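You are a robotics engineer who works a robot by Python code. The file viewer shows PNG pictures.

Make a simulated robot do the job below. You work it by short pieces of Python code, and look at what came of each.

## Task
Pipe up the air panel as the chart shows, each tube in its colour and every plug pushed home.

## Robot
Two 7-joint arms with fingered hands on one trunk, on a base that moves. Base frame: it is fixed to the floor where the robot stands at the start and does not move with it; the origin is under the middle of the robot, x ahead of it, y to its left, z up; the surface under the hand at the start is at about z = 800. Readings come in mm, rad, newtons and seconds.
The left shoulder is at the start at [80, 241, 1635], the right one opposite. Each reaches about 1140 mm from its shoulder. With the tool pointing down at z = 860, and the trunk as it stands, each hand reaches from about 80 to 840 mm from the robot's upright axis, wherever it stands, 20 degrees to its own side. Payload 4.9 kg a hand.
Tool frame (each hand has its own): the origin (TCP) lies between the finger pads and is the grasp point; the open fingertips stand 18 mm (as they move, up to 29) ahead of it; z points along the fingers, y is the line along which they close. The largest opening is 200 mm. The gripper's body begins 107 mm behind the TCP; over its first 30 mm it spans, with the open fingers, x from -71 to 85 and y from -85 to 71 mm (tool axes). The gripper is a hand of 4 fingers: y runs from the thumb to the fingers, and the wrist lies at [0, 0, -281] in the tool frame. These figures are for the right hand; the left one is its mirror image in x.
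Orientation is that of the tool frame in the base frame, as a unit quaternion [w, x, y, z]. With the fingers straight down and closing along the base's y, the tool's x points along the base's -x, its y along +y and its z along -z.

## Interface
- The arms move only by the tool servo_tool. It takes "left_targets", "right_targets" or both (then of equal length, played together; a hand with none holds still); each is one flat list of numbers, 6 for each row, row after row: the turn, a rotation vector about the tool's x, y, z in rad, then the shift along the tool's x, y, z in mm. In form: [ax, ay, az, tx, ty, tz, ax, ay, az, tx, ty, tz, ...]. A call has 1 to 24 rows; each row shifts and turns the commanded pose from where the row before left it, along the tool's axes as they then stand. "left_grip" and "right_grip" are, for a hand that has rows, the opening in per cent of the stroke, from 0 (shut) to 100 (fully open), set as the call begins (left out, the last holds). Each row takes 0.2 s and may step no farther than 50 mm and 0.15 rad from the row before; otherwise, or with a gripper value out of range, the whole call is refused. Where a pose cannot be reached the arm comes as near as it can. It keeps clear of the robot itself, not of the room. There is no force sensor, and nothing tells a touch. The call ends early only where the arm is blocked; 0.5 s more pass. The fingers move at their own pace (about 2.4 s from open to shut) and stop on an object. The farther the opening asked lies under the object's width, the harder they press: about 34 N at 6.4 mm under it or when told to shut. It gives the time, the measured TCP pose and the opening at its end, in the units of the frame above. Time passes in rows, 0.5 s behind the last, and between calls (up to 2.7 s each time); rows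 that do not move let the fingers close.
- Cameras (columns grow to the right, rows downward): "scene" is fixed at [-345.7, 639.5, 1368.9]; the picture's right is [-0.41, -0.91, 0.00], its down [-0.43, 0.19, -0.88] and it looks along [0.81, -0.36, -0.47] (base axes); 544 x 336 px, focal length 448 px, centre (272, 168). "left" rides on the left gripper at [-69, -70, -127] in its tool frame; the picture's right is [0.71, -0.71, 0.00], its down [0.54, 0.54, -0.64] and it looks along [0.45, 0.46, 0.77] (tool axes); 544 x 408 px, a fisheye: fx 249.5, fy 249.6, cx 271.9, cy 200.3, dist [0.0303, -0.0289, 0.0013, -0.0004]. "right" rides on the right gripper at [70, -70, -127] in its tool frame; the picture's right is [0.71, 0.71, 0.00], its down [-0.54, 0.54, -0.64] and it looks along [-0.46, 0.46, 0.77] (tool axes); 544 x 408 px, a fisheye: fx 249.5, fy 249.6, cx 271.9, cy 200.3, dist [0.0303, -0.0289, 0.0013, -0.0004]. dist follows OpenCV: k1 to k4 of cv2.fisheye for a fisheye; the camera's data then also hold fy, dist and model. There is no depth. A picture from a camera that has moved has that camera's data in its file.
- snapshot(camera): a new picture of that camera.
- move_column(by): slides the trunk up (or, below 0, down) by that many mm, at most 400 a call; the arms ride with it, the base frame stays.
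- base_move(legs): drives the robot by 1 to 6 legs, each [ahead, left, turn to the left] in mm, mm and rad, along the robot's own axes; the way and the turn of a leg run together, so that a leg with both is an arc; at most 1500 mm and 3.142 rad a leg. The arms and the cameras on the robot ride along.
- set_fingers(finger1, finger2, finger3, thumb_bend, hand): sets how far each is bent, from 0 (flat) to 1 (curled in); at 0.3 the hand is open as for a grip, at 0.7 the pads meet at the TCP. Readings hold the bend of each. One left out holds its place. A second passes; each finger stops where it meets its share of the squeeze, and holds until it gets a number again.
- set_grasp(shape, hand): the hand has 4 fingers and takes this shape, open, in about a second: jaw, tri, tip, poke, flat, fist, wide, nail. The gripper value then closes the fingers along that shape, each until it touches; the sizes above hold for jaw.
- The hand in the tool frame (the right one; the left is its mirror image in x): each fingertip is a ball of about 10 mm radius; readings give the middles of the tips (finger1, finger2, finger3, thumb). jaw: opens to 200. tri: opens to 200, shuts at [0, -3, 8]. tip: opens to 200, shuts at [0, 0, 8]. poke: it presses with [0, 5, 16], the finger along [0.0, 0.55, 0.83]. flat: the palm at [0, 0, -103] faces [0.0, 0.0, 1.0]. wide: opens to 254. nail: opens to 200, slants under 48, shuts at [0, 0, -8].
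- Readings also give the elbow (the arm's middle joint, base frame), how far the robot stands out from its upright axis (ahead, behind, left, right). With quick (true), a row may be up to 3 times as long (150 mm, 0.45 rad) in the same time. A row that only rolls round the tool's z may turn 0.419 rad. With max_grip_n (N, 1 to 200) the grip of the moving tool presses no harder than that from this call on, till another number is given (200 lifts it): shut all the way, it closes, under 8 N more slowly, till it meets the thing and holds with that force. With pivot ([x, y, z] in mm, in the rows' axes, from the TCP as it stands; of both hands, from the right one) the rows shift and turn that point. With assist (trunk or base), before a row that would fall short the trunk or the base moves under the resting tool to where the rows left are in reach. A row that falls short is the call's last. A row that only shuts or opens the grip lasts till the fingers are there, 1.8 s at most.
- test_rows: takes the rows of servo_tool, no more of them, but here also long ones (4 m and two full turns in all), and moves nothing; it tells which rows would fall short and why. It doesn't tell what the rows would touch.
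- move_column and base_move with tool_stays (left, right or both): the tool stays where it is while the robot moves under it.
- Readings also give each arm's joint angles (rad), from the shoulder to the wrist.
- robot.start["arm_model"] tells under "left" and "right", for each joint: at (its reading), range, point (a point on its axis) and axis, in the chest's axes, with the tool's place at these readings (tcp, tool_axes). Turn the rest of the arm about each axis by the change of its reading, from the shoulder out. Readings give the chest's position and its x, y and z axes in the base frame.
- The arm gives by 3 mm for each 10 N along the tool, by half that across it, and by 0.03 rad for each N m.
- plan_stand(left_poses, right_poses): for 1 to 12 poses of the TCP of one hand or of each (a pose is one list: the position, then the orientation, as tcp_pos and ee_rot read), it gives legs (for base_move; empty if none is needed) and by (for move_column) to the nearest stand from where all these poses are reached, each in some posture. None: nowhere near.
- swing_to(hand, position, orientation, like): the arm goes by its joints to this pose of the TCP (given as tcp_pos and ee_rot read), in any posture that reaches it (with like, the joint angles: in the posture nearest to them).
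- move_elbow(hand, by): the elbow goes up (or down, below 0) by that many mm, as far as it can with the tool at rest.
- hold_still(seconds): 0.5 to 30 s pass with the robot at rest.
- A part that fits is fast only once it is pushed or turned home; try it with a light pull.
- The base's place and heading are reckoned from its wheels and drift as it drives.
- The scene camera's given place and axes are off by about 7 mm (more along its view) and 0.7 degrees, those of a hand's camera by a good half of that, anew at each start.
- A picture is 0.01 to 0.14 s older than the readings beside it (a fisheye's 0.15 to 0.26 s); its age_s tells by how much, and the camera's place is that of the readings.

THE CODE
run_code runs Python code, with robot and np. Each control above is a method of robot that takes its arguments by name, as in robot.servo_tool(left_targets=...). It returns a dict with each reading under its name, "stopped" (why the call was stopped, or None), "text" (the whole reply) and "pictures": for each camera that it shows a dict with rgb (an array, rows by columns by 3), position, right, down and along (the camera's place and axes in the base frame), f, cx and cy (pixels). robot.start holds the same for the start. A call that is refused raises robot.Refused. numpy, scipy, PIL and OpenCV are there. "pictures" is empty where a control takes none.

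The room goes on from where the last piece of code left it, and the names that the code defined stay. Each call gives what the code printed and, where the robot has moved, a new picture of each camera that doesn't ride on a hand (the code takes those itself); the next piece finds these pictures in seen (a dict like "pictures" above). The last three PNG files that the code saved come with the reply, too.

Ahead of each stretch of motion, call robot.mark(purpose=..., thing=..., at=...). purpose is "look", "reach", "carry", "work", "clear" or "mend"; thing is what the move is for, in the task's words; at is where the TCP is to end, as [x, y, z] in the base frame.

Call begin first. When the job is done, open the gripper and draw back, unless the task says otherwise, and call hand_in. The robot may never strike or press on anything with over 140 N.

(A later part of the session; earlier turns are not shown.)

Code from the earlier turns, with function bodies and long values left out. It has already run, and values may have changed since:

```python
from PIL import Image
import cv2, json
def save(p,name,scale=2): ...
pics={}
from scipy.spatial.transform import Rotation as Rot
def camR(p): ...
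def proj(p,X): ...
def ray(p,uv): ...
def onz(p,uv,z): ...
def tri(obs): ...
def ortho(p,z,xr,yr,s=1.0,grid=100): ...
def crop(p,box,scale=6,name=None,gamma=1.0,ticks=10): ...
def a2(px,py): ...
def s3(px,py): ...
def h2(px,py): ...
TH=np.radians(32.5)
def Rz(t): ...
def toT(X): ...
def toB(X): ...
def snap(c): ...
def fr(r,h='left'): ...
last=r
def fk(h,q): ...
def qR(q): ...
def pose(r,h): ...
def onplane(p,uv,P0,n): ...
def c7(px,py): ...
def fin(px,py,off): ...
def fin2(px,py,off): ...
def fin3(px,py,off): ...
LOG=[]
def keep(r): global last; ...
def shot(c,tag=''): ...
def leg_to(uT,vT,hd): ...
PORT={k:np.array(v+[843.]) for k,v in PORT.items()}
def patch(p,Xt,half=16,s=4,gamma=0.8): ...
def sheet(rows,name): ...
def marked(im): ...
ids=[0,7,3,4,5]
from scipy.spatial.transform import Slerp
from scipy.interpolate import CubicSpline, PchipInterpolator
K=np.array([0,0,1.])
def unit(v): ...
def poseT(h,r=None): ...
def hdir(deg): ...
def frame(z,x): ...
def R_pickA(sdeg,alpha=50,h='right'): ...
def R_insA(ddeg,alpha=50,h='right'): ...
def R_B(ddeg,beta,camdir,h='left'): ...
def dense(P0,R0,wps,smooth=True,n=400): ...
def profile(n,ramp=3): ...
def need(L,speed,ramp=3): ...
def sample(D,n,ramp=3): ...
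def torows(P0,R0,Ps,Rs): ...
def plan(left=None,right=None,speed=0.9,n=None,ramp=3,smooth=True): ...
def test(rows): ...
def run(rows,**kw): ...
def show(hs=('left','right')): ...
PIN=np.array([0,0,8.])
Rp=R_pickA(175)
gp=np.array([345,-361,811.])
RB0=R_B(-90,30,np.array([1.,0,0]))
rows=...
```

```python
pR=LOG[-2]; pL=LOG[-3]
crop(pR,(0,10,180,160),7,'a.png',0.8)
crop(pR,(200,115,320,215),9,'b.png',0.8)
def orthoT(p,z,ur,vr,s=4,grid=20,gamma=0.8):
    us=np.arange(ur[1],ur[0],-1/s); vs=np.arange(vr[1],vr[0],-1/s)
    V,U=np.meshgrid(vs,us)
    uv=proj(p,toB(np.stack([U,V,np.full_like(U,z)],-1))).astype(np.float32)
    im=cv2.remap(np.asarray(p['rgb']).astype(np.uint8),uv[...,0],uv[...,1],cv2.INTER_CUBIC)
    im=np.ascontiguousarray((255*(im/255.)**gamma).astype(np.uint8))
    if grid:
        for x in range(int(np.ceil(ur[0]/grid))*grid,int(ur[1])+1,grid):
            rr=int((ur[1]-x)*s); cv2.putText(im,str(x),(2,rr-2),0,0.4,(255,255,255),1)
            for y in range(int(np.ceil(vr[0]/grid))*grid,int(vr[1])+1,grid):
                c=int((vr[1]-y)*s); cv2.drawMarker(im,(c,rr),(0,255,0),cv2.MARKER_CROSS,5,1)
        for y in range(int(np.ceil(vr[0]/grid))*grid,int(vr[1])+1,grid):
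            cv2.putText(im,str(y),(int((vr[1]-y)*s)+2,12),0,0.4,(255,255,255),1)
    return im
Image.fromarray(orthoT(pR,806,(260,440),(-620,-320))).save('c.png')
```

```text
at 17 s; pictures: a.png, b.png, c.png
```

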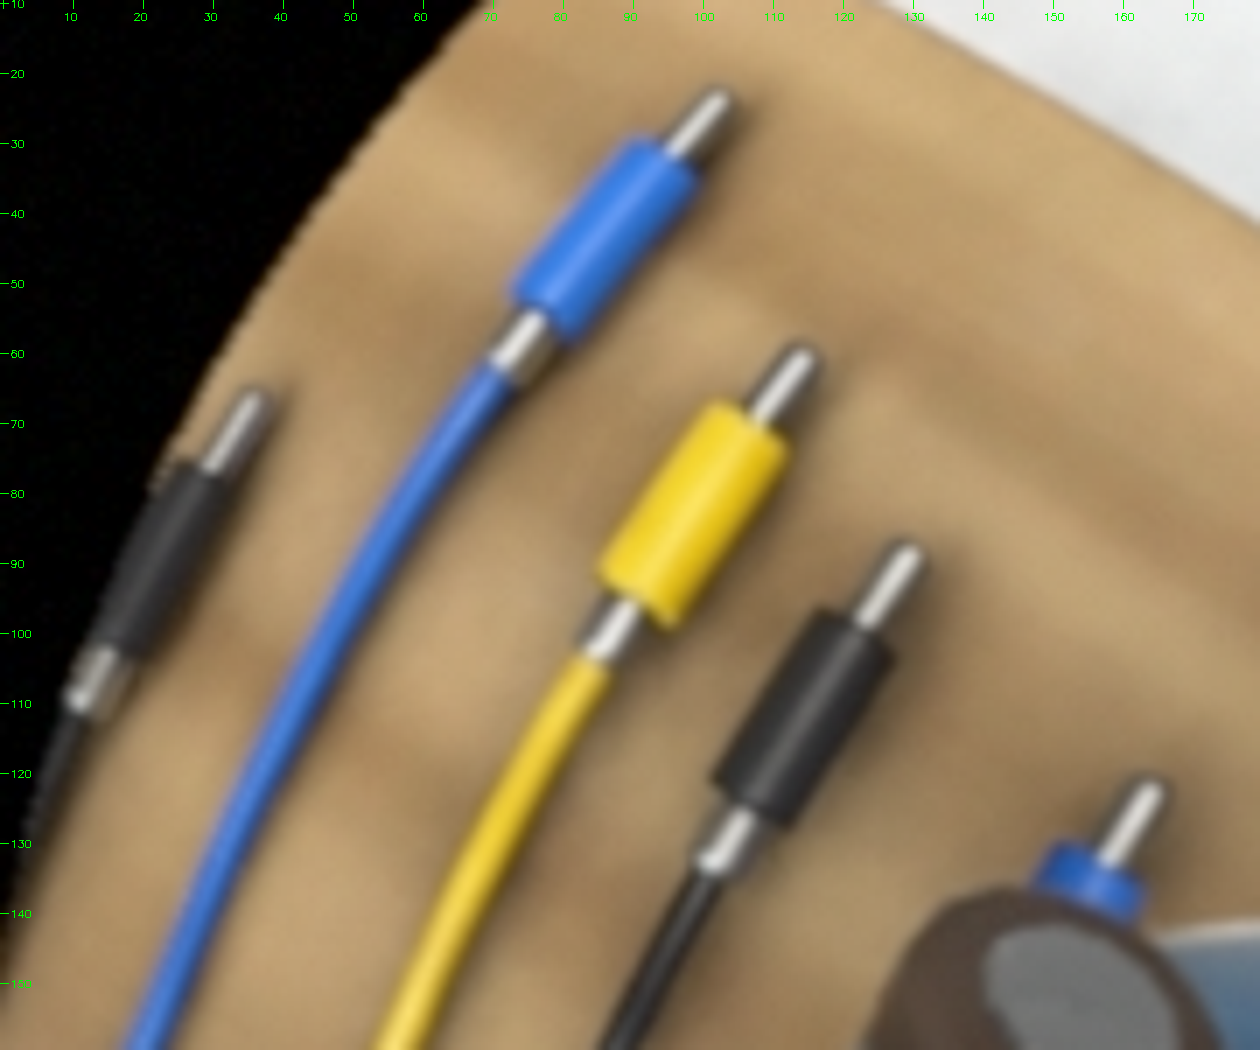

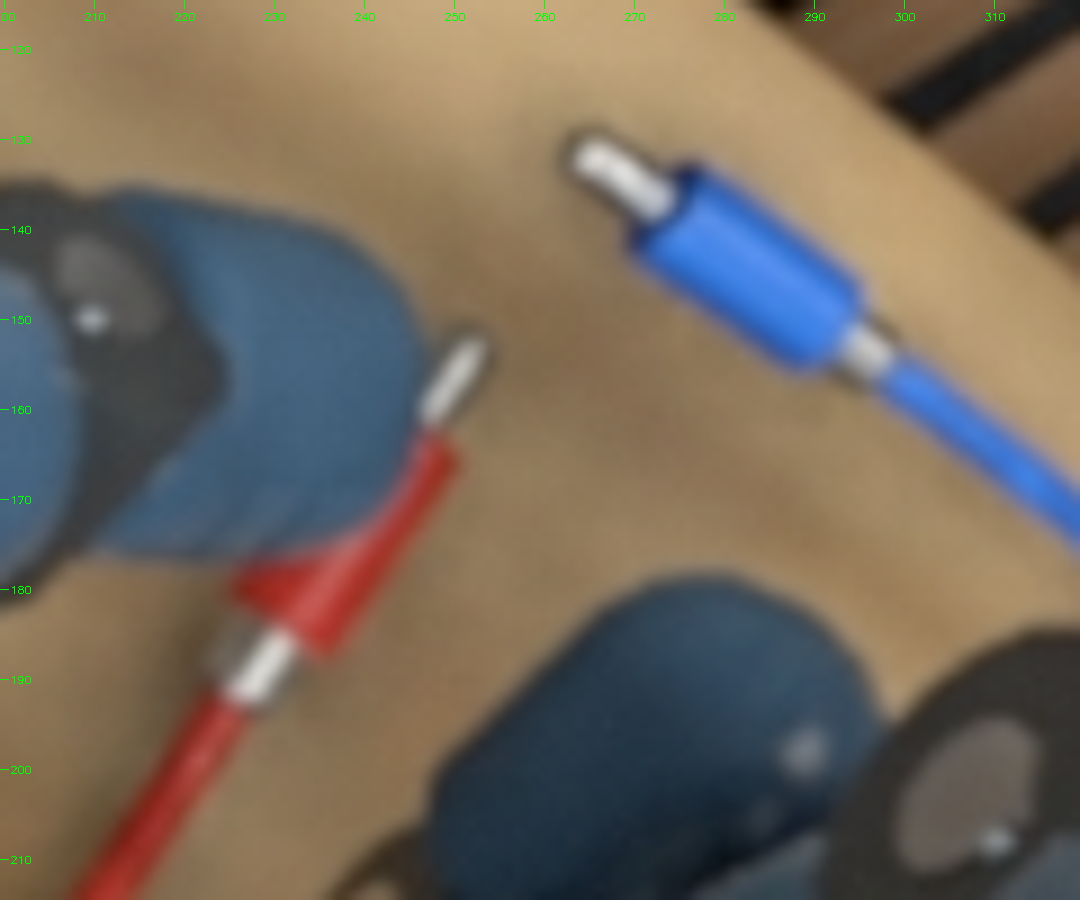

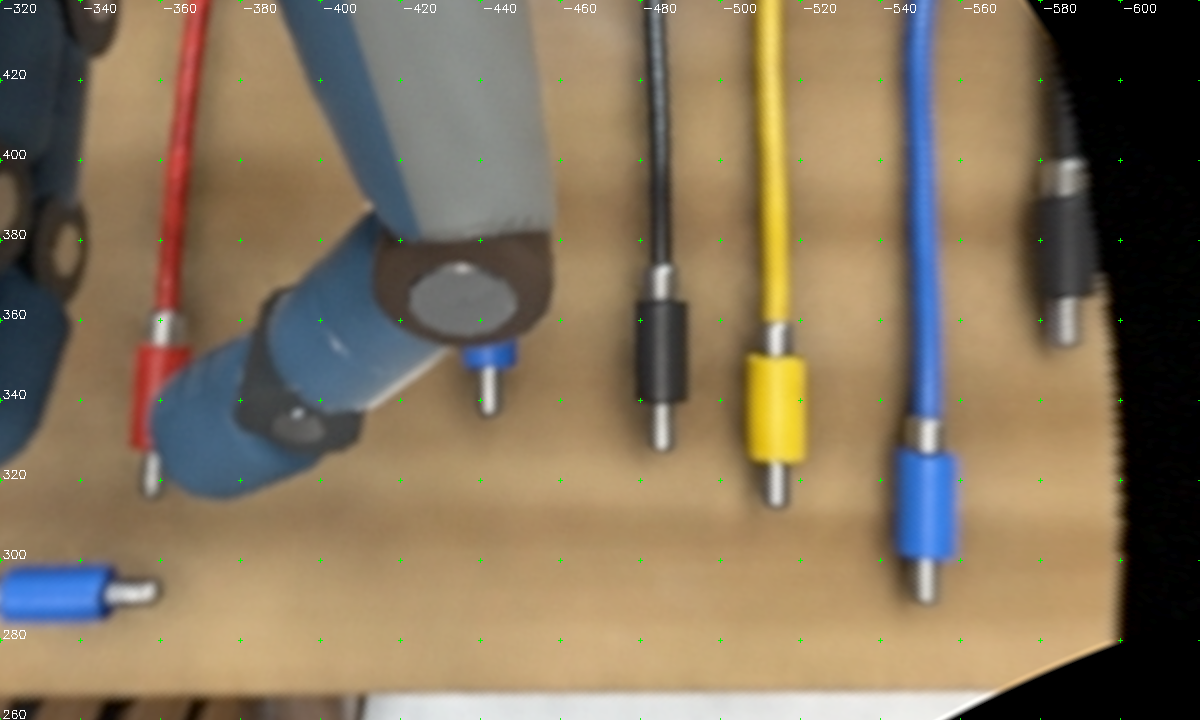

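```python
from scipy.optimize import least_squares
from scipy import ndimage
STAND={i:(0 if LOG[i]['tag'] in('start','init') else 1) for i in range(len(LOG))}
CUR=1
CAL={'left':np.zeros(6),'right':np.zeros(6),'scene':np.zeros(6),'st':{0:np.zeros(3),1:np.zeros(3)},'pic':{}}
# world frame W = odometry frame of stand 1; stand offsets: x,y (mm), heading (mrad) about the panel
PC=toB([480,80,0])
def stT(s,cal=None):
    o=(cal or CAL)['st'].get(s,np.zeros(3)); R=Rz(o[2]*1e-3); return R,PC-R@PC+np.array([o[0],o[1],0])
def fix(p,cal=None,pic=True):
    cal=cal or CAL; q=dict(p); c=cal[p['cam']]; C=camR(p); U_,_,Vt=np.linalg.svd(C); C=U_@Vt; o=np.asarray(p['position'],float)
    o=o+C.T@c[:3]; C=Rot.from_rotvec(c[3:]*1e-3).as_matrix().T@C
    if p['cam']!='scene':
        if pic and p['id'] in cal['pic']:
            d=cal['pic'][p['id']]; o=o+d[:3]; C=C@Rot.from_rotvec(d[3:]*1e-3).as_matrix().T
        R,t=stT(STAND.get(p['id'],CUR),cal); o=R@o+t; C=C@R.T
    q['position']=o; q['right'],q['down'],q['along']=C; return q
def find_port(p,k,search=5.5):
    q=fix(p); s=4; half=16
    im=patch(q,PORT[k],half,s).astype(float); g=np.log(im[...,:2].mean(-1)+25)
    ax=np.arange(-7*s,7*s+1)/s; rr=np.hypot(*np.meshgrid(ax,ax))
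    ker=((rr>4.6)&(rr<6.8))/((rr>4.6)&(rr<6.8)).sum()-(rr<3.0)/(rr<3.0).sum()
    sc_=cv2.filter2D(g,-1,ker)
    ax=np.arange(-half*s,half*s+1)/s; m=np.hypot(*np.meshgrid(ax,ax))<=search
    i,j=np.unravel_index(np.argmax(np.where(m,sc_,-9)),sc_.shape)
    X=PORT[k]+np.array([-(i/s-half),-(j/s-half),0])
    return proj(q,toB(X)),sc_[i,j],X,(j,i)
OBS={}
def addports(i,keys,name=None,search=5.5):
    row=[]
    for k in keys:
        uv,s_,X,ji=find_port(LOG[i],k,search); OBS[(i,k)]=uv
        im=patch(fix(LOG[i]),PORT[k]).copy(); cv2.circle(im,(int(ji[0]),int(ji[1])),15,(0,255,0),1); cv2.putText(im,'%d %s %.2f'%(i,k,s_),(2,12),0,0.4,(255,255,255),1); row.append(im)
    return row
REAR=['AS','LA','LB','RA','RB','TA','TB','BO','SH']; MAN=list('P12345678')
rows_=[addports(0,['LA','LB','TB','BO','SH','5','6','7','8']),addports(6,['LA','LB','RA','RB','TA','TB','SH','8']),addports(3,['AS','LA','LB','RA','P','1','2','3','4']),addports(4,['RA','RB','TA','TB','BO','SH','6','7','8']),addports(5,REAR[:7]),addports(5,MAN[:7]),addports(8,REAR[1:]),addports(8,MAN[:8])]
sheet(rows_,'a.png')
```

```text
at 17 s; pictures: a.png
```

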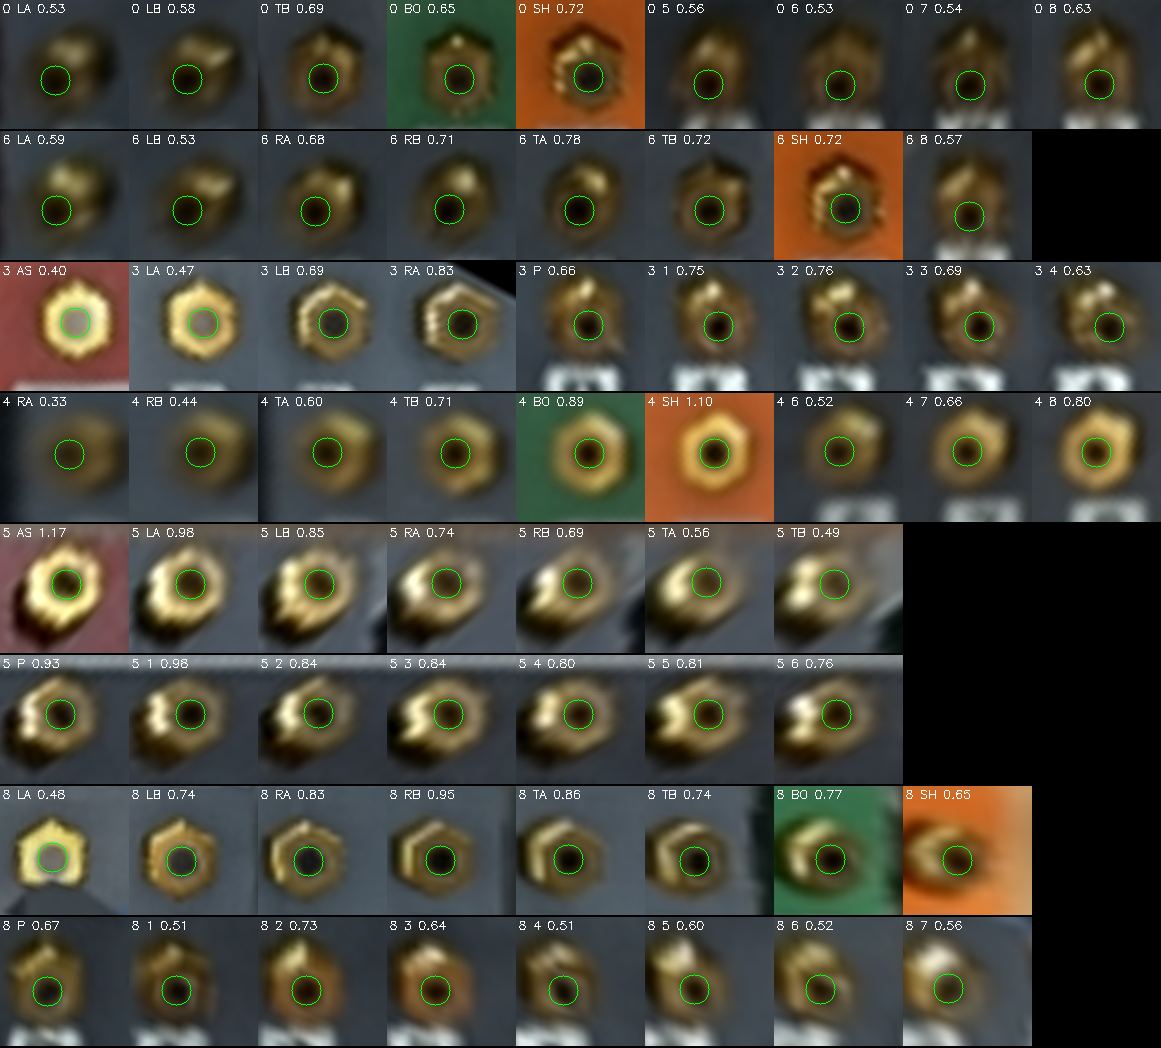

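```python
def cpx(box,scale,px,py): return np.array([box[0]+px/scale-0.5,box[1]+py/scale-0.5])
FREE={'red':[343,-360],'bk1':[352,-485],'ye1':[338,-514],'bl2':[314,-552],'fb':[292,-336],'ye2':[397,-626]}
FREE={k:np.array(v,float) for k,v in FREE.items()}
for k,px in {'red':(1010,601),'bk1':(1083,472),'ye1':(1141,455),'bl2':(1227,438),'ye2':(1094,344),'fb':(1122,658)}.items(): OBS[(5,k)]=cpx((260,80),7,*px)
for k,px in {'bl2':(606,240),'ye1':(694,514),'bk1':(803,717)}.items(): OBS[(9,k)]=cpx((0,10),7,*px)
for k,px in {'fb':(748,268),'red':(348,531)}.items(): OBS[(9,k)]=cpx((200,115),9,*px)
OBS[(7,'red')]=np.array(h2(708,18)); OBS[(7,'ye2')]=np.array(h2(357,16))
GEO=np.array([391,245.5,0.005,38,178,843,806.5]+[245.5-PORT[k][1] for k in REAR])
def ports_of(g):
    o=np.array([g[0],g[1],g[5]]); e=np.array([np.sin(g[2]),-np.cos(g[2]),0]); n=np.array([np.cos(g[2]),np.sin(g[2]),0])
    d={k:o+e*g[3]*i for i,k in enumerate(MAN)}
    d.update({k:o+n*g[4]+e*g[7+i] for i,k in enumerate(REAR)}); return d
STPRIOR={0:(4,4,8)}
EXTRA=[]
def BA(verbose=True):
    global GEO,CAL,PORT
    ids=sorted({i for i,k in OBS}); hid=[i for i in ids if LOG[i]['cam']!='scene']; sts=[s for s in sorted(set(STAND.get(i,CUR) for i in hid)) if s!=1]; fk_=list(FREE)
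    def unpack(x):
        cal={'left':x[:6],'right':x[6:12],'scene':x[12:18],'st':dict(CAL['st']),'pic':{}}; n=18
        for s in sts: cal['st'][s]=x[n:n+3]; n+=3
        for i in hid: cal['pic'][i]=x[n:n+6]; n+=6
        fr_={k:x[n+2*j:n+2*j+2] for j,k in enumerate(fk_)}; n+=2*len(fk_)
        return cal,fr_,x[n:]
    x0=np.r_[CAL['left'],CAL['right'],CAL['scene'],np.ravel([CAL['st'].get(s,np.zeros(3)) for s in sts]),np.ravel([CAL['pic'].get(i,np.zeros(6)) for i in hid]),np.ravel([FREE[k] for k in fk_]),GEO]
    by={i:[k for j,k in OBS if j==i] for i in ids}
    def res(x,detail=False):
        cal,fr_,g=unpack(x); pts=ports_of(g); pts.update({k:np.r_[v,g[6]] for k,v in fr_.items()}); out=[]; det={}
        for i in ids:
            q=fix(LOG[i],cal); e=proj(q,toB(np.array([pts[k] for k in by[i]])))-np.array([OBS[(i,k)] for k in by[i]])
            w=np.array([1/0.25 if k in PORT else 1/0.5 for k in by[i]]); out.append((e*w[:,None]).ravel()); det[i]=e
        if detail: return det
        for h in('left','right'): out.append(cal[h]/np.array([2.5,2.5,2.5,4.5,4.5,4.5]))
        out.append(cal['scene']/np.array([5,5,8,8,8,8]))
        for s in sts: out.append(cal['st'][s]/np.array(STPRIOR.get(s,(8,8,15))))
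        for i in hid: out.append(cal['pic'][i]/np.array([.4,.4,.4,1.5,1.5,1.5]))
        for f in EXTRA: out.append(f(cal,g))
        return np.concatenate(out)
    s=least_squares(res,x0,loss='soft_l1',f_scale=2.0,x_scale='jac')
    CAL,fr_,GEO=unpack(s.x); FREE.update(fr_); PORT=ports_of(GEO)
    sd=np.sqrt(np.diag(np.linalg.inv(s.jac.T@s.jac)))
    if verbose:
        for j,h in enumerate(('left','right','scene')): print(h,CAL[h].round(1),'sd',sd[6*j:6*j+6].round(1))
        print('stands',{k:v.round(1) for k,v in CAL['st'].items()}); print('geo',GEO.round(3),'sd',sd[-len(GEO):][:7].round(2))
        print('rms',{i:round(float(np.sqrt((e**2).mean())),2) for i,e in res(s.x,True).items()})
BA(); print({k:v.round(1) for k,v in FREE.items()}); print({k:v.round(1) for k,v in PORT.items()})
```

```text
left [ 4.9 -0.5  2.8 -2.1 -0.   0.8] sd [1.2 1.7 1.  1.7 2.2 1.9]
right [ 3.2 -1.9 -3.9  0.2  0.2  0.7] sd [2.  1.8 1.6 2.7 3.1 2.8]
scene [ 3.9 -0.   2.7  1.4  2.   2.7] sd [2.6 2.4 2.9 2.  2.5 1.8]
stands {0: array([ 1.9, -0.5, -4.1]), 1: array([0., 0., 0.])}
geo [ 3.87934e+02  2.43721e+02  5.00000e-03  3.78680e+01  1.76498e+02
  8.45521e+02  8.10272e+02 -8.47960e+01 -1.57910e+01  2.58920e+01
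  8.88060e+01  1.30727e+02  1.93472e+02  2.35210e+02  3.08919e+02
  3.93281e+02] sd [1.26 1.12 0.   0.15 0.7  2.3  2.41]
rms {0: 0.1, 3: 0.09, 4: 0.09, 5: 0.16, 6: 0.06, 7: 0.09, 8: 0.13, 9: 0.07}
{'red': array([ 338.5, -359.8]), 'bk1': array([ 349.6, -485.6]), 'ye1': array([ 335.4, -514. ]), 'bl2': array([ 311.4, -551.2]), 'fb': array([ 288.8, -334.6]), 'ye2': array([ 390.6, -623.1])}
{'P': array([387.9, 243.7, 845.5]), '1': array([388.1, 205.9, 845.5]), '2': array([388.3, 168. , 845.5]), '3': array([388.5, 130.1, 845.5]), '4': array([388.7,  92.3, 845.5]), '5': array([388.9,  54.4, 845.5]), '6': array([389.1,  16.5, 845.5]), '7': array([389.3, -21.3, 845.5]), '8': array([389.5, -59.2, 845.5]), 'AS': array([564. , 329.4, 845.5]), 'LA': array([564.3, 260.4, 845.5]), 'LB': array([564.6, 218.7, 845.5]), 'RA': array([564.9, 155.8, 845.5]), 'RB': array([565.1, 113.9, 845.5]), 'TA': array([565.4,  51.1, 845.5]), 'TB': array([565.6,   9.4, 845.5]), 'BO': array([566. , -64.3, 845.5]), 'SH': array([ 566.4, -148.7,  845.5])}
at 17 s; pictures: none, as the robot has not moved
```

```python
def poseW(p,h):
    P,R=pose(p['r'],h); Rs,t=stT(STAND.get(p['id'],CUR)); return Rs@P+t,Rs@R
def circ(q,C,rad,n=40):
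    d=C-q['position']; D=np.linalg.norm(d); d=d/D; a=unit(np.cross(d,[0.3,0.5,0.8])); b=np.cross(d,a); t=np.linspace(0,2*np.pi,n); al=np.arcsin(rad/D)
    return proj(q,q['position']+D*(np.cos(al)*d+np.sin(al)*(np.cos(t)[:,None]*a+np.sin(t)[:,None]*b)))
def draw(im,box,scale,uv,col=(0,255,0),closed=False):
    pts=((np.asarray(uv)-np.array(box[:2])+0.5)*scale).round().astype(np.int32).reshape(-1,1,2)
    if len(pts)==1: cv2.drawMarker(im,tuple(int(a) for a in pts[0,0]),col,cv2.MARKER_CROSS,9,1)
    else: cv2.polylines(im,[pts],closed,col,1)
def tipsview(i,h,box,scale,name):
    p=LOG[i]; q=fix(p,pic=False); P,R=poseW(p,h); im=crop(p,box,scale,None,0.8)
    for t in p['r'][h+'_fingertips']: draw(im,box,scale,circ(q,P+R@np.array(t),10))
    Image.fromarray(im).save(name)
tipsview(8,'left',(160,85,380,275),6,'a.png')
tipsview(7,'right',(90,40,450,280),4,'b.png')
tipsview(9,'right',(180,120,330,310),6,'c.png')
```

```text
at 17 s; pictures: a.png, b.png, c.png
```

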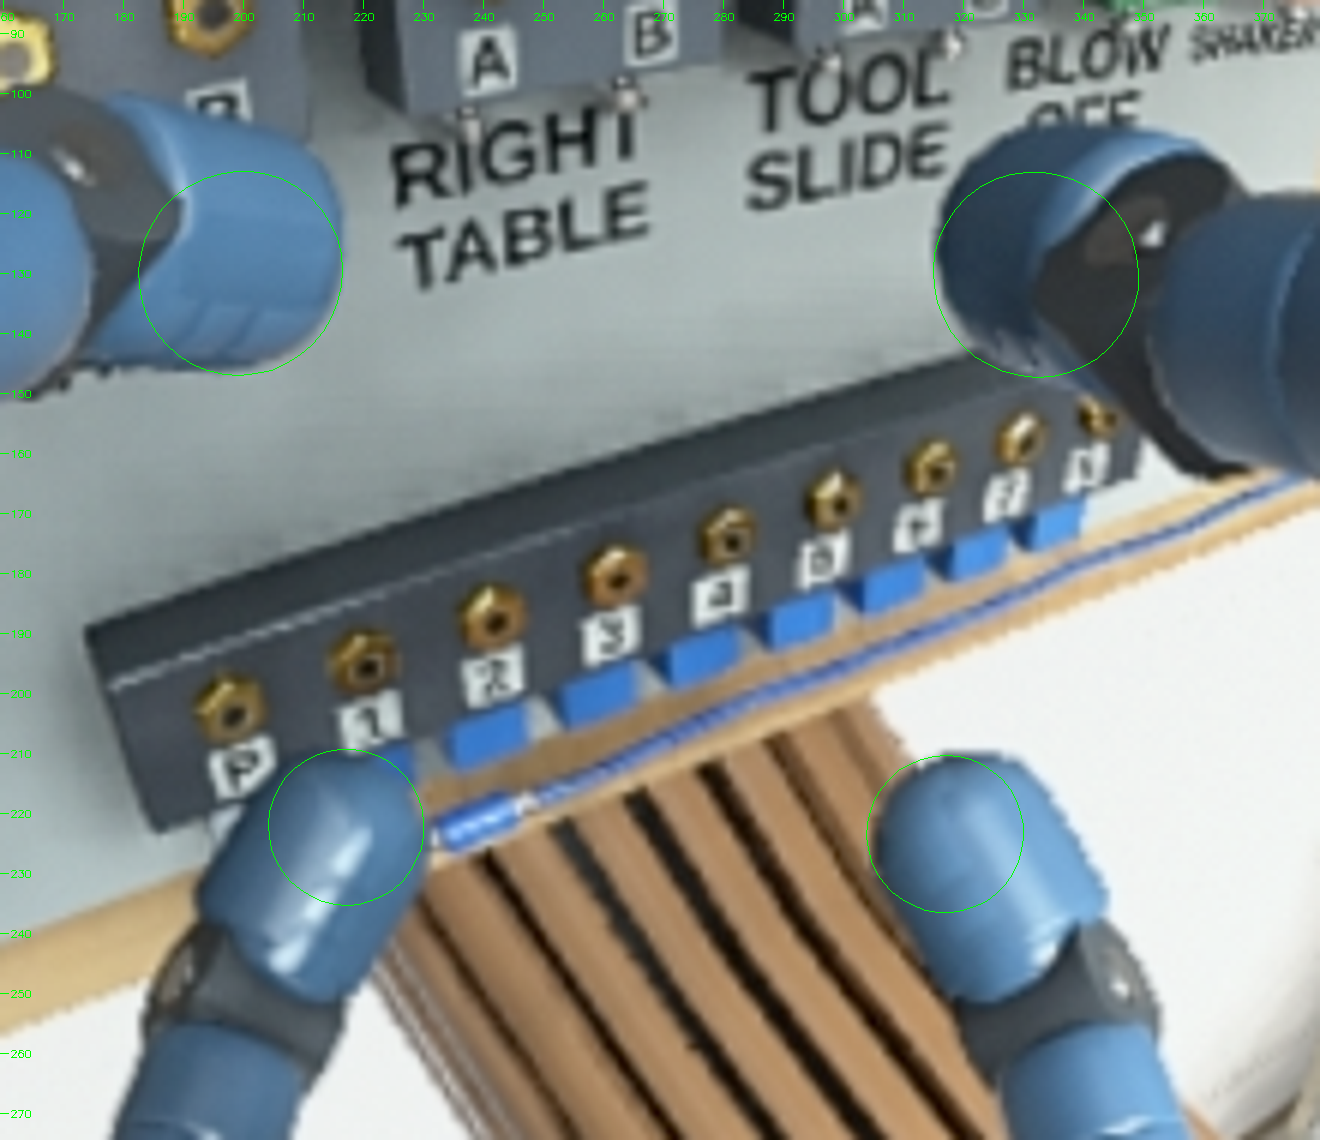

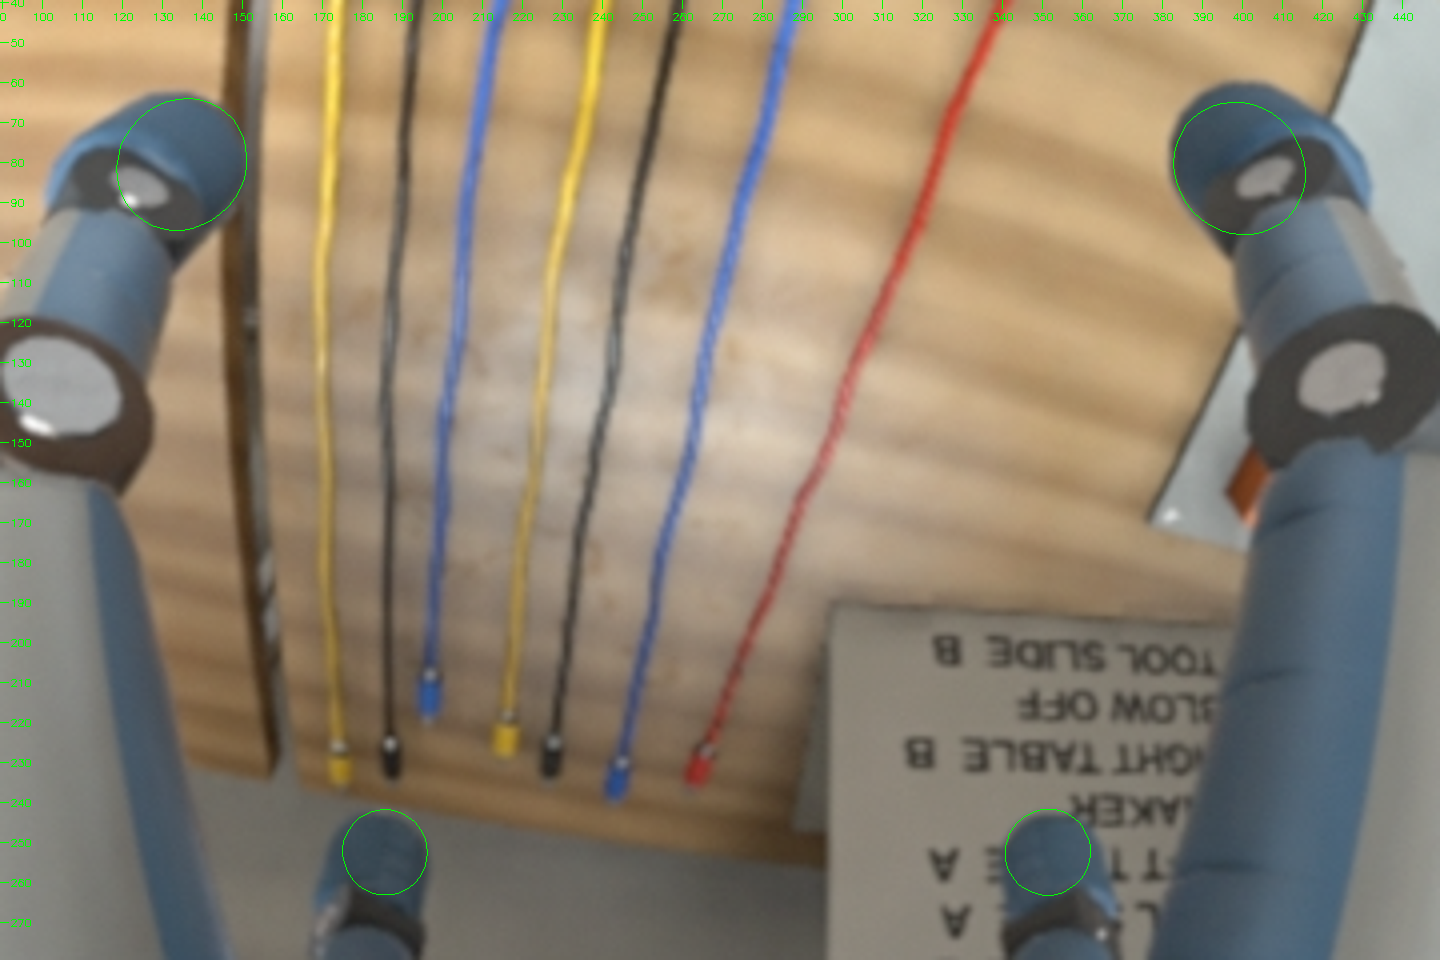

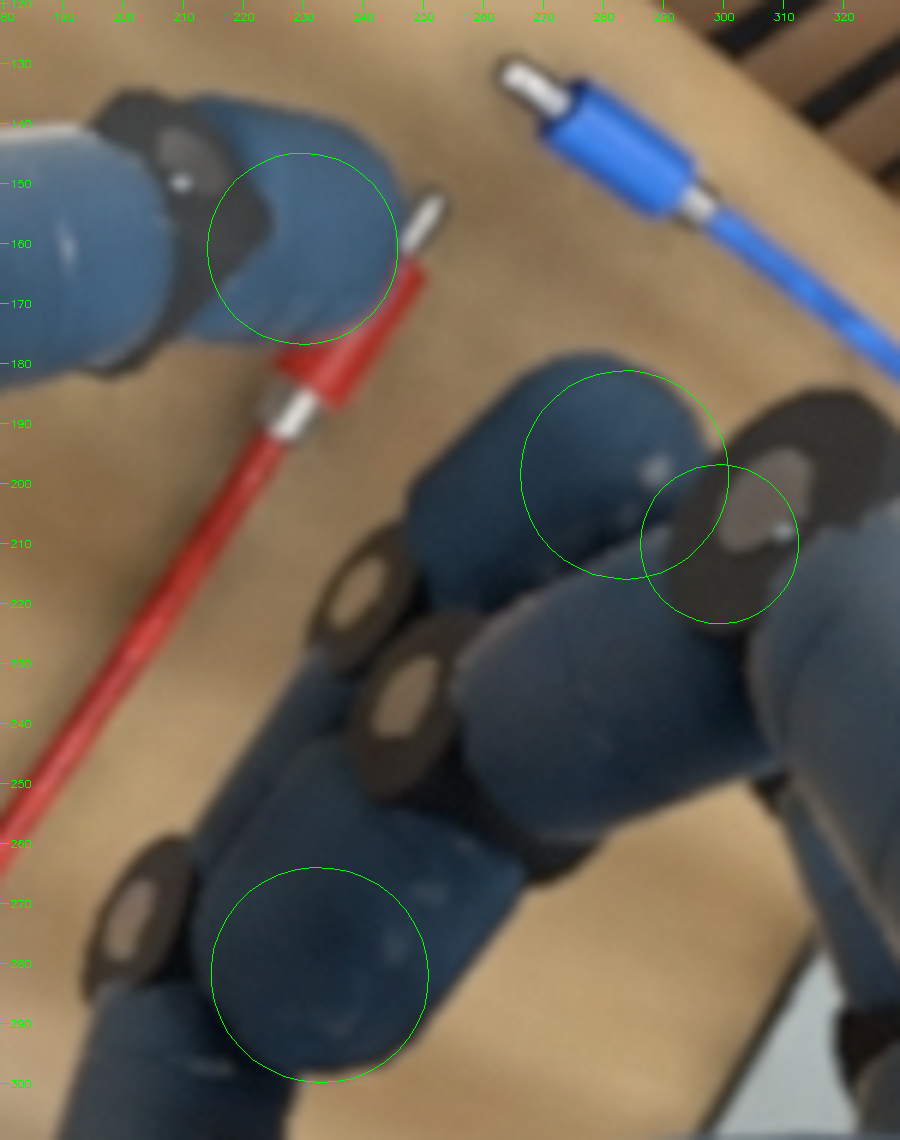

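```python
sdeg=175.2; Rp=R_pickA(sdeg); gp=np.array([338.5,-359.8,812.0])-2.5*hdir(sdeg)
robot.mark(purpose="reach",thing="red tube's near plug",at=toB(gp).round().tolist())
rows=plan(right=[(gp-Rp@PIN,Rp)],speed=0.4)
r=run(rows); show(['right']); P,R=poseT('right'); print('pinch',(P+R@PIN).round(1),'target',gp.round(1))
p=shot('right','at red'); tipsview(p['id'],'right',(180,110,340,270),6,'a.png')
p=shot('scene','at red'); crop(p,(350,100,470,200),8,'b.png',0.8)
```

```text
right [ 346.1 -359.4  819.2] z [-0.642  0.052 -0.765] x [-0.762  0.062  0.645] q [0.995, 0.707, -1.908, 1.077, 1.171, -1.606, -1.108] elb [ 214. -499. 1285.] [1.0, 0.6, 0.83, 0.61] [[-25.0, -0.3, -57.2], [-0.4, 35.1, 8.7], [14.4, 0.5, -18.5], [-0.5, -31.2, 4.4]]
t 18.6 base [-49.8 -48.4] 0.0108 chest z 1635.1
pinch [ 341.  -358.9  813.1] target [ 341. -360.  812.]
at 19 s; pictures: scene, a.png, b.png
```

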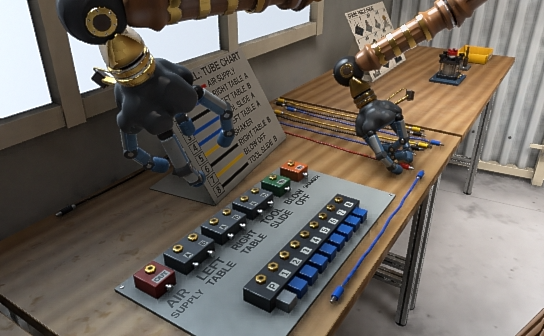

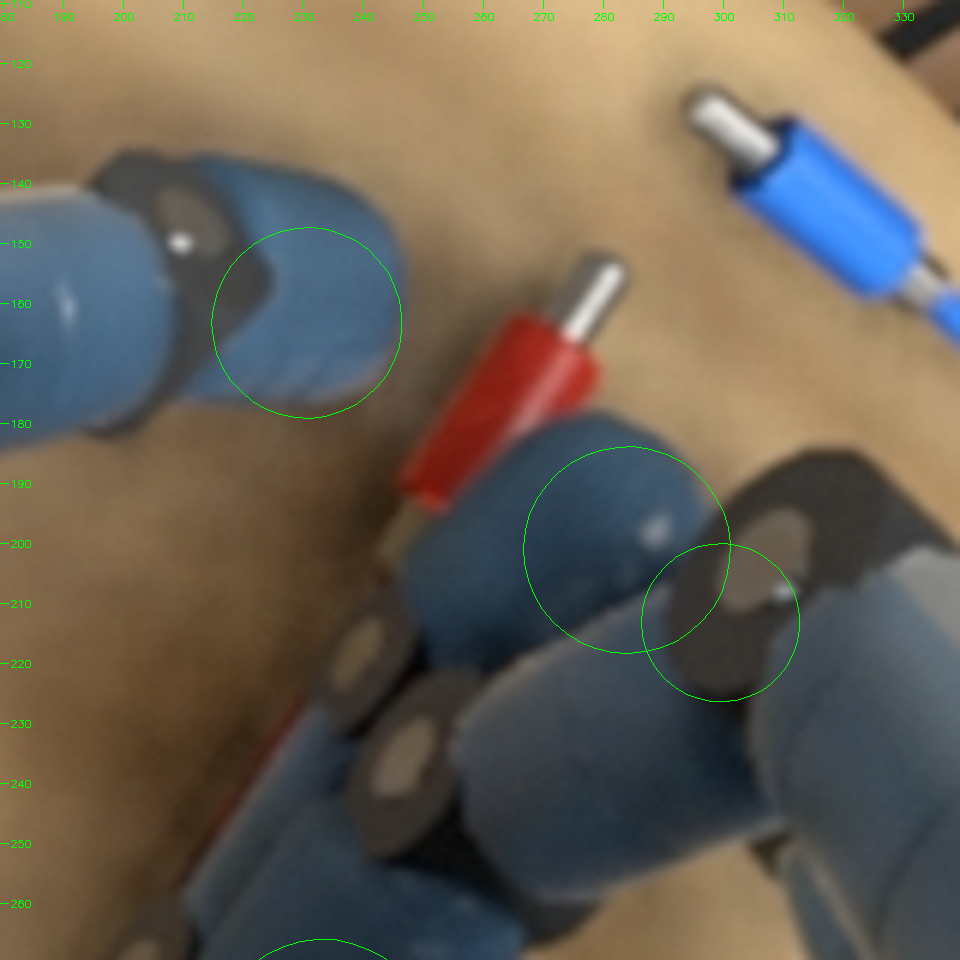

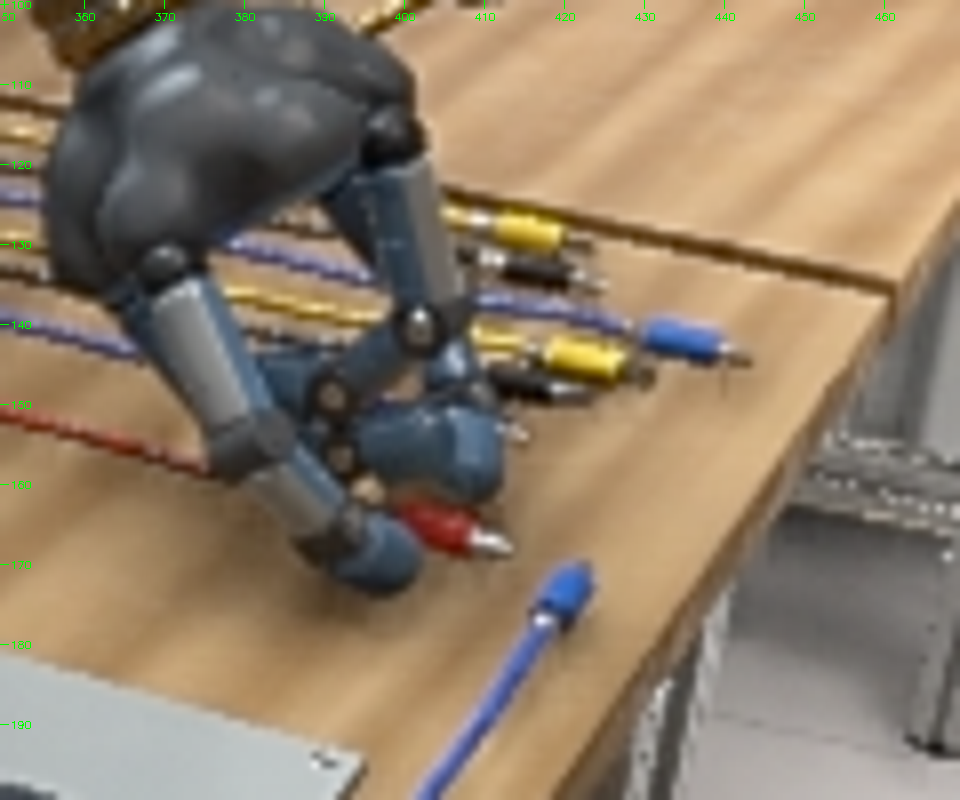

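```python
for p in LOG:
    if p['cam']=='scene': continue
    P,R=pose(p['r'],p['cam']); print(p['id'],p['cam'],((np.array(p['position'])-P)@R).round(2),(camR(p)@R).round(4)[[0,2]].ravel(),p['age_s'])
print(r['pictures'].keys())
p2=snap('right'); print(p2['position'],LOG[11]['position'])
```

```text
0 left [ -70.2   -71.05 -127.06] [ 7.079e-01 -7.063e-01  1.000e-04  4.556e-01  4.568e-01  7.641e-01] 0.162
1 right [  69.2   -69.52 -128.02] [ 7.071e-01  7.072e-01 -4.000e-04 -4.553e-01  4.557e-01  7.649e-01] 0.187
3 left [ -70.53  -71.47 -125.2 ] [ 0.7076 -0.7065 -0.0013  0.4553  0.4547  0.7653] 0.176
4 right [  69.63  -69.8  -128.43] [ 0.7082  0.7061  0.0021 -0.4545  0.4535  0.7667] 0.201
6 left [ -70.    -71.15 -127.06] [ 0.7079 -0.7063  0.0015  0.4547  0.4574  0.7643] 0.175
7 right [  69.3   -69.62 -127.82] [ 7.071e-01  7.071e-01 -2.000e-04 -4.561e-01  4.563e-01  7.641e-01] 0.201
8 left [ -69.29  -68.52 -126.65] [ 0.7075 -0.7066  0.0022  0.4527  0.4556  0.7664] 0.181
9 right [  69.51  -68.45 -127.6 ] [ 0.7048  0.7093 -0.0015 -0.4551  0.4538  0.7663] 0.206
11 right [  70.25  -70.01 -127.47] [ 0.7074  0.7068 -0.0012 -0.4531  0.4548  0.7666] 0.215
dict_keys([])
[ 542.8 -165.6  962. ] [ 542.8 -165.6  962. ]
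at 19 s; pictures: none, as the robot has not moved
```

```python
def nomcam(h):
    sg=1 if h=='right' else -1
    al=unit([-sg*0.455,0.455,0.7654]); rt=unit([1,sg*1,0]); dn=np.cross(al,rt)
    return np.array([sg*69.6,-69.7,-127.2]),np.array([rt,dn,al])
def camtool(h,cal=None):
    c=(cal or CAL)[h]; o,C=nomcam(h); return o+C.T@c[:3], Rot.from_rotvec(c[3:]*1e-3).as_matrix().T@C
def rawtool(p):
    if 'tool' not in p:
        h=p['cam']; o,C=nomcam(h); U_,_,Vt=np.linalg.svd(camR(p)); R1=(U_@Vt).T@C; P2,R2=pose(p['r'],h)
        R=Rot.from_matrix([R1,R2]).mean().as_matrix(); P1=np.asarray(p['position'])-R@o
        p['tool']=((P1+P2)/2,R)
    return p['tool']
def toolW(p,cal=None,pic=True):
    cal=cal or CAL; P,R=rawtool(p)
    if pic and p['id'] in cal['pic']:
        d=cal['pic'][p['id']]; P=P+d[:3]; R=Rot.from_rotvec(d[3:]*1e-3).as_matrix()@R
    Rs,t=stT(STAND.get(p['id'],CUR),cal); return Rs@P+t,Rs@R
def fix(p,cal=None,pic=True):
    cal=cal or CAL; q={k:p[k] for k in p if k in('rgb','f','fy','cx','cy','dist','model','id','cam')}
    if p['cam']=='scene':
        c=cal['scene']; U_,_,Vt=np.linalg.svd(camR(p)); C=U_@Vt; o=np.asarray(p['position'],float)+C.T@c[:3]; C=Rot.from_rotvec(c[3:]*1e-3).as_matrix().T@C
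    else:
        P,R=toolW(p,cal,pic); o,C=camtool(p['cam'],cal); o=P+R@o; C=C@R.T
    q['position']=o; q['right'],q['down'],q['along']=C; return q
def shot(c,tag=''):
    p=dict(snap(c)); p['cam']=c; p['r']={k:v for k,v in last.items() if k not in('pictures','text')}; p['tag']=tag; p['id']=len(LOG); STAND[p['id']]=CUR; LOG.append(p); return p
def tipsview(i,h,box,scale,name):
    p=LOG[i]; q=fix(p); P,R=toolW(p) if p['cam']==h else poseW(p,h); im=crop(p,box,scale,None,0.8)
    for t in p['r'][h+'_fingertips']: draw(im,box,scale,circ(q,P+R@np.array(t),10))
    Image.fromarray(im).save(name)
OBS[(11,'red')]=cpx((180,110),6,500,412); OBS[(11,'fb')]=cpx((180,110),6,828,210)
import inspect
BA()
print({k:v.round(1) for k,v in FREE.items()})
P,R=toolW(LOG[11]); print('pinch',toT(P+R@PIN).round(1)); print({k:v.round(1) for k,v in CAL['pic'].items()})
tipsview(11,'right',(180,110,340,310),5,'a.png'); tipsview(7,'right',(90,40,450,280),4,'b.png')
```

```text
left [ 3.4 -1.5  2.9 -2.  -1.5  1.7] sd [1.2 1.7 0.9 1.6 2.2 1.8]
right [ 2.8 -2.7 -5.3  1.1 -3.  -0.8] sd [1.9 1.8 1.6 2.6 2.9 2.7]
scene [ 3.4  1.6 -1.3  0.9  2.6  3.7] sd [2.6 2.4 2.7 2.  2.4 1.8]
stands {0: array([ 2.7, -1.4, -3.5]), 1: array([0., 0., 0.])}
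geo [ 3.87645e+02  2.44841e+02  4.00000e-03  3.80900e+01  1.77561e+02
  8.42594e+02  8.06120e+02 -8.53390e+01 -1.58530e+01  2.60830e+01
  8.93720e+01  1.31491e+02  1.94564e+02  2.36510e+02  3.10646e+02
  3.95538e+02] sd [1.2  1.09 0.   0.14 0.64 2.19 2.24]
rms {0: 0.1, 3: 0.09, 4: 0.08, 5: 0.16, 6: 0.06, 7: 0.04, 8: 0.13, 9: 0.45, 11: 0.6}
{'red': array([ 336.6, -362.2]), 'bk1': array([ 349. , -489.8]), 'ye1': array([ 334.7, -518.8]), 'bl2': array([ 310.2, -556.8]), 'fb': array([ 287.6, -335.9]), 'ye2': array([ 389.2, -628.3])}
pinch [ 340.8 -358.6  813.7]
{0: array([-0. , -0. , -0.1,  0.1, -0.2, -0.2]), 3: array([-0.2,  0.1,  0. ,  0.1,  0.9, -1.7]), 4: array([-0.1, -0. , -0.1,  0.4, -0.2,  0. ]), 6: array([ 0.1,  0. , -0.1,  0.3, -0.7,  0.4]), 7: array([-0. , -0. , -0. , -0.1,  0.1, -0. ]), 8: array([ 0.2, -0. ,  0.1, -0.8, -0.1,  1. ]), 9: array([ 0.3, -0.4, -0.2, -0.4, -0.5, -0.1]), 11: array([-0.2,  0.4,  0.3,  0. ,  0.2,  0.1])}
at 19 s; pictures: a.png, b.png
```

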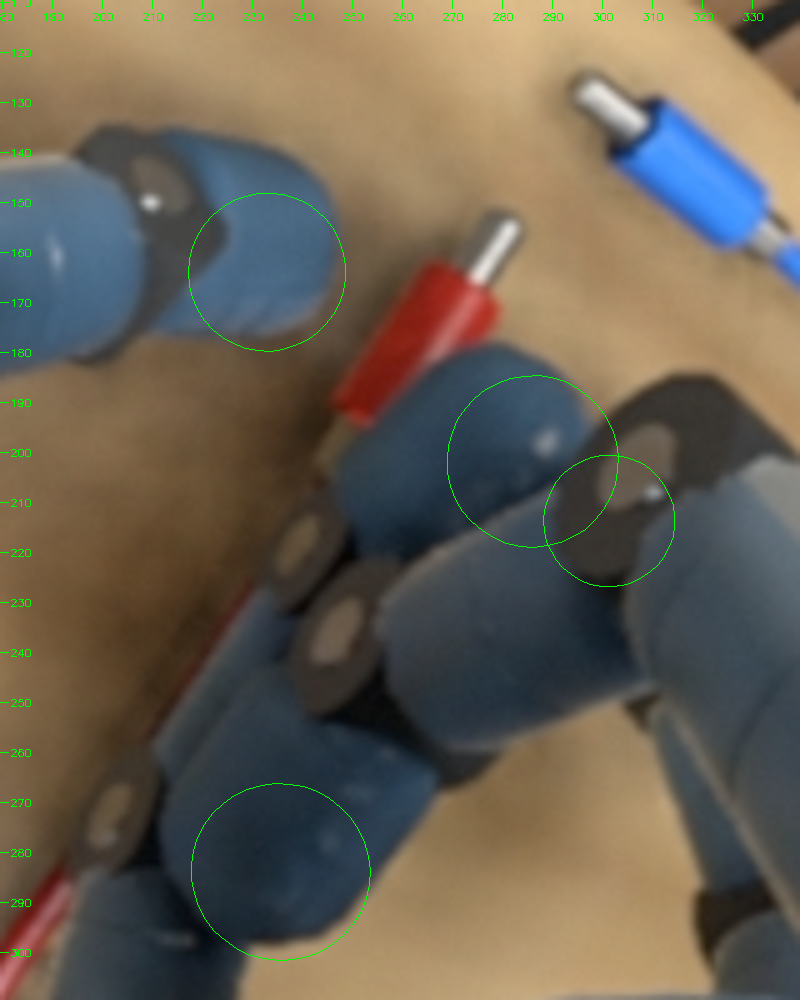

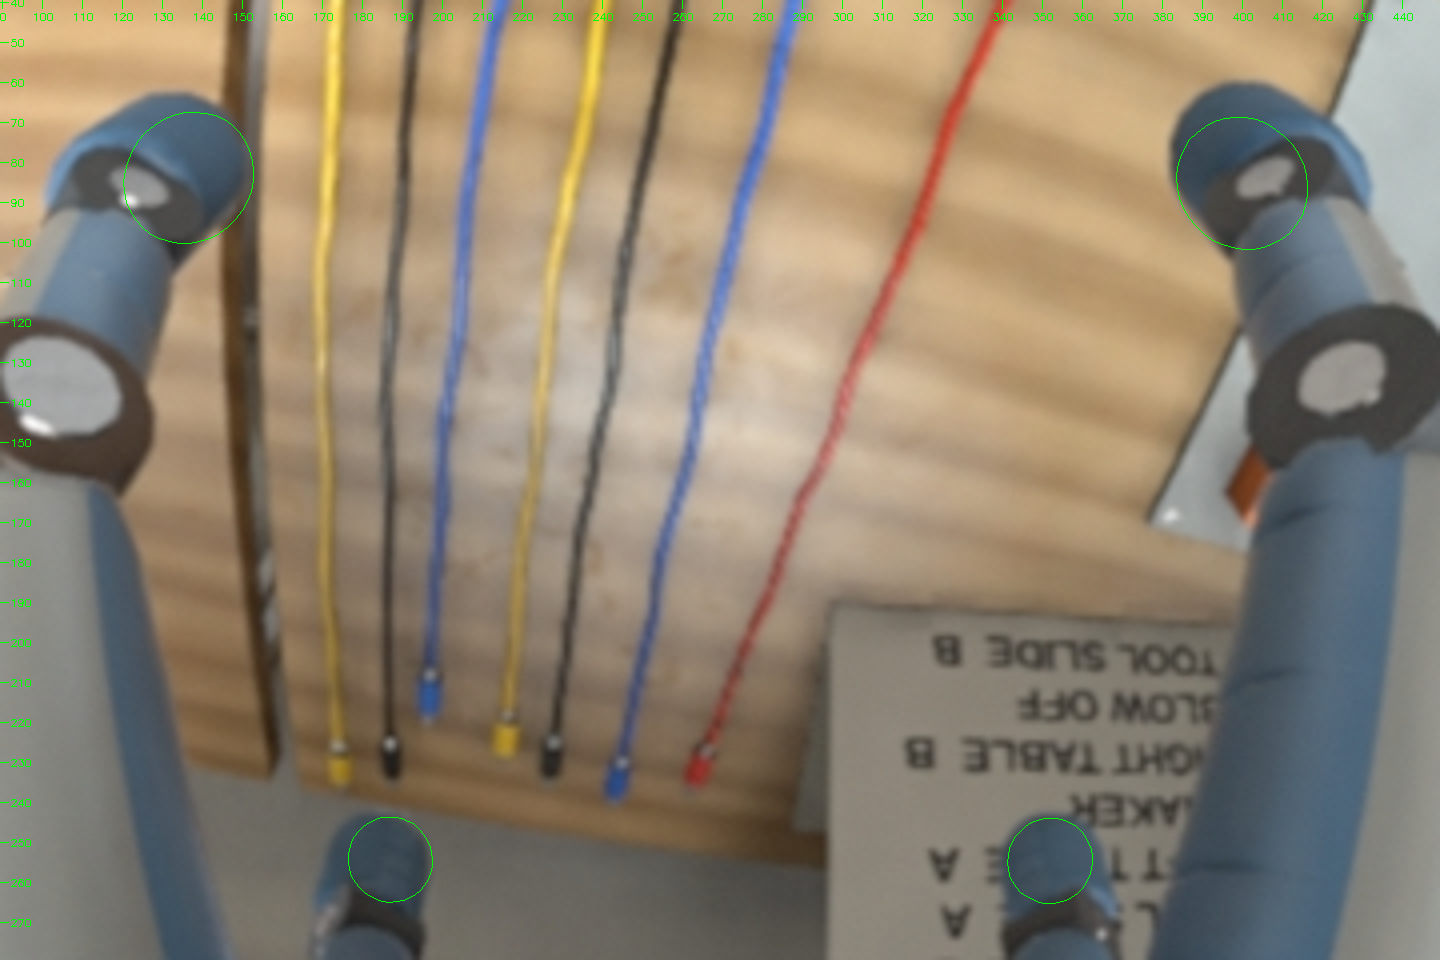

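```python
TIPOBS=[('right',LOG[7]['r']['right_fingertips'][j],cpx((90,40),4,*px)) for j,px in [(3,(182,164)),(0,(1239,168)),(2,(385,852)),(1,(1048,852))]]
TIPOBS+=[('right',LOG[9]['r']['right_fingertips'][j],cpx((180,120),6,*px)) for j,px in [(3,(303,247)),(0,(318,968)),(2,(610,470))]]
TIPOBS+=[('left',LOG[8]['r']['left_fingertips'][j],cpx((160,85),6,*px)) for j,px in [(0,(241,271)),(3,(1038,273)),(1,(346,827)),(2,(948,833))]]
def toolcam(h,cal=None):
    o,C=camtool(h,cal); q={k:pics[h][k] for k in('f','fy','cx','cy','dist','model')}; q['position']=o; q['right'],q['down'],q['along']=C; return q
def tipres(cal,g): return np.concatenate([(proj(toolcam(h,cal),np.array(t))-uv)/1.2 for h,t,uv in TIPOBS]+[[(g[6]-806.5)/2]])
EXTRA[:]=[tipres]
BA(); print(tipres(CAL,GEO).round(1))
print({k:v.round(1) for k,v in FREE.items()})
P,R=toolW(LOG[11]); print('pinch',toT(P+R@PIN).round(1))
```

```text
left [ 3.9 -0.1  3.1 -1.1 -1.2  1. ] sd [0.5 0.5 0.6 1.6 1.9 1.5]
right [ 4.3 -0.6 -4.6  2.  -2.7 -2. ] sd [0.5 0.5 0.6 2.2 2.2 1.9]
scene [4.1 0.4 0.7 0.6 1.3 3.6] sd [2.  2.  1.6 1.9 1.8 1.6]
stands {0: array([ 1.7, -1. , -2.8]), 1: array([0., 0., 0.])}
geo [ 3.87745e+02  2.44997e+02  5.00000e-03  3.79460e+01  1.76915e+02
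  8.44528e+02  8.07529e+02 -8.50520e+01 -1.57770e+01  2.60090e+01
  8.90850e+01  1.31026e+02  1.93840e+02  2.35604e+02  3.09454e+02
  3.94055e+02] sd [0.7  0.63 0.   0.07 0.34 0.85 1.11]
rms {0: 0.1, 3: 0.09, 4: 0.1, 5: 0.18, 6: 0.06, 7: 0.06, 8: 0.14, 9: 0.45, 11: 0.63}
[-0.3  0.2 -1.1  0.1 -0.6 -0.2 -0.8  0.4  0.3 -0.  -0.  -0.1  1.9  0.4
  0.5  0.6 -0.4  0.4  0.4 -0.1 -0.4 -0.1  0.5]
{'red': array([ 337.7, -360.2]), 'bk1': array([ 350.2, -487.2]), 'ye1': array([ 336. , -516.1]), 'bl2': array([ 311.7, -554. ]), 'fb': array([ 288.9, -334.2]), 'ye2': array([ 390.6, -625.8])}
pinch [ 340.8 -358.6  813.8]
at 19 s; pictures: none, as the robot has not moved
```

```python
def shift(h,d,n=1,speed=0.9,**kw):
    P,R=poseT(h); d=np.asarray(d,float); n=max(n,int(np.ceil(np.linalg.norm(d)/(50*speed))))
    return run({h:np.tile(np.r_[0,0,0,R.T@d/n],(n,1))},**kw)
r=shift('right',[-0.3,-1.5,-3.0]); show(['right'])
r=keep(robot.set_fingers(finger2=0.7,thumb_bend=0.7,hand='right')); fr(r,'right')
r=keep(robot.hold_still(seconds=0.5)); show(['right'])
p=shot('right','pinch red'); tipsview(p['id'],'right',(180,110,340,270),6,'a.png')
p=shot('scene','pinch red'); crop(p,(350,100,470,200),8,'b.png',0.8)
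```

```text
right [ 346.7 -359.8  816.7] z [-0.641  0.053 -0.766] x [-0.764  0.062  0.643] q [0.991, 0.705, -1.904, 1.068, 1.171, -1.6, -1.117] elb [ 216. -498. 1284.] [1.0, 0.6, 0.83, 0.6] [[-25.0, -0.3, -57.2], [2.2, 34.1, 7.1], [14.4, 0.5, -18.5], [-0.5, -31.2, 4.4]]
t 19.3 base [-49.8 -48.3] 0.0108 chest z 1635.1
20.6 47.3 [1.0, 0.63, 0.83, 0.71] [[-25.0, -0.3, -57.2], [2.1, 21.9, 13.8], [14.4, 0.5, -18.5], [-0.2, -2.0, 0.0]]
right [ 347.6 -358.5  821.2] z [-0.644  0.069 -0.762] x [-0.76   0.058  0.648] q [0.993, 0.707, -1.897, 1.07, 1.183, -1.607, -1.124] elb [ 218. -498. 1287.] [1.0, 0.64, 0.83, 0.72] [[-25.0, -0.3, -57.2], [1.0, 19.8, 12.7], [15.1, -0.7, -18.0], [0.5, -1.9, -3.5]]
t 21.1 base [-49.8 -48.3] 0.0108 chest z 1634.2
at 21 s; pictures: scene, a.png, b.png
```

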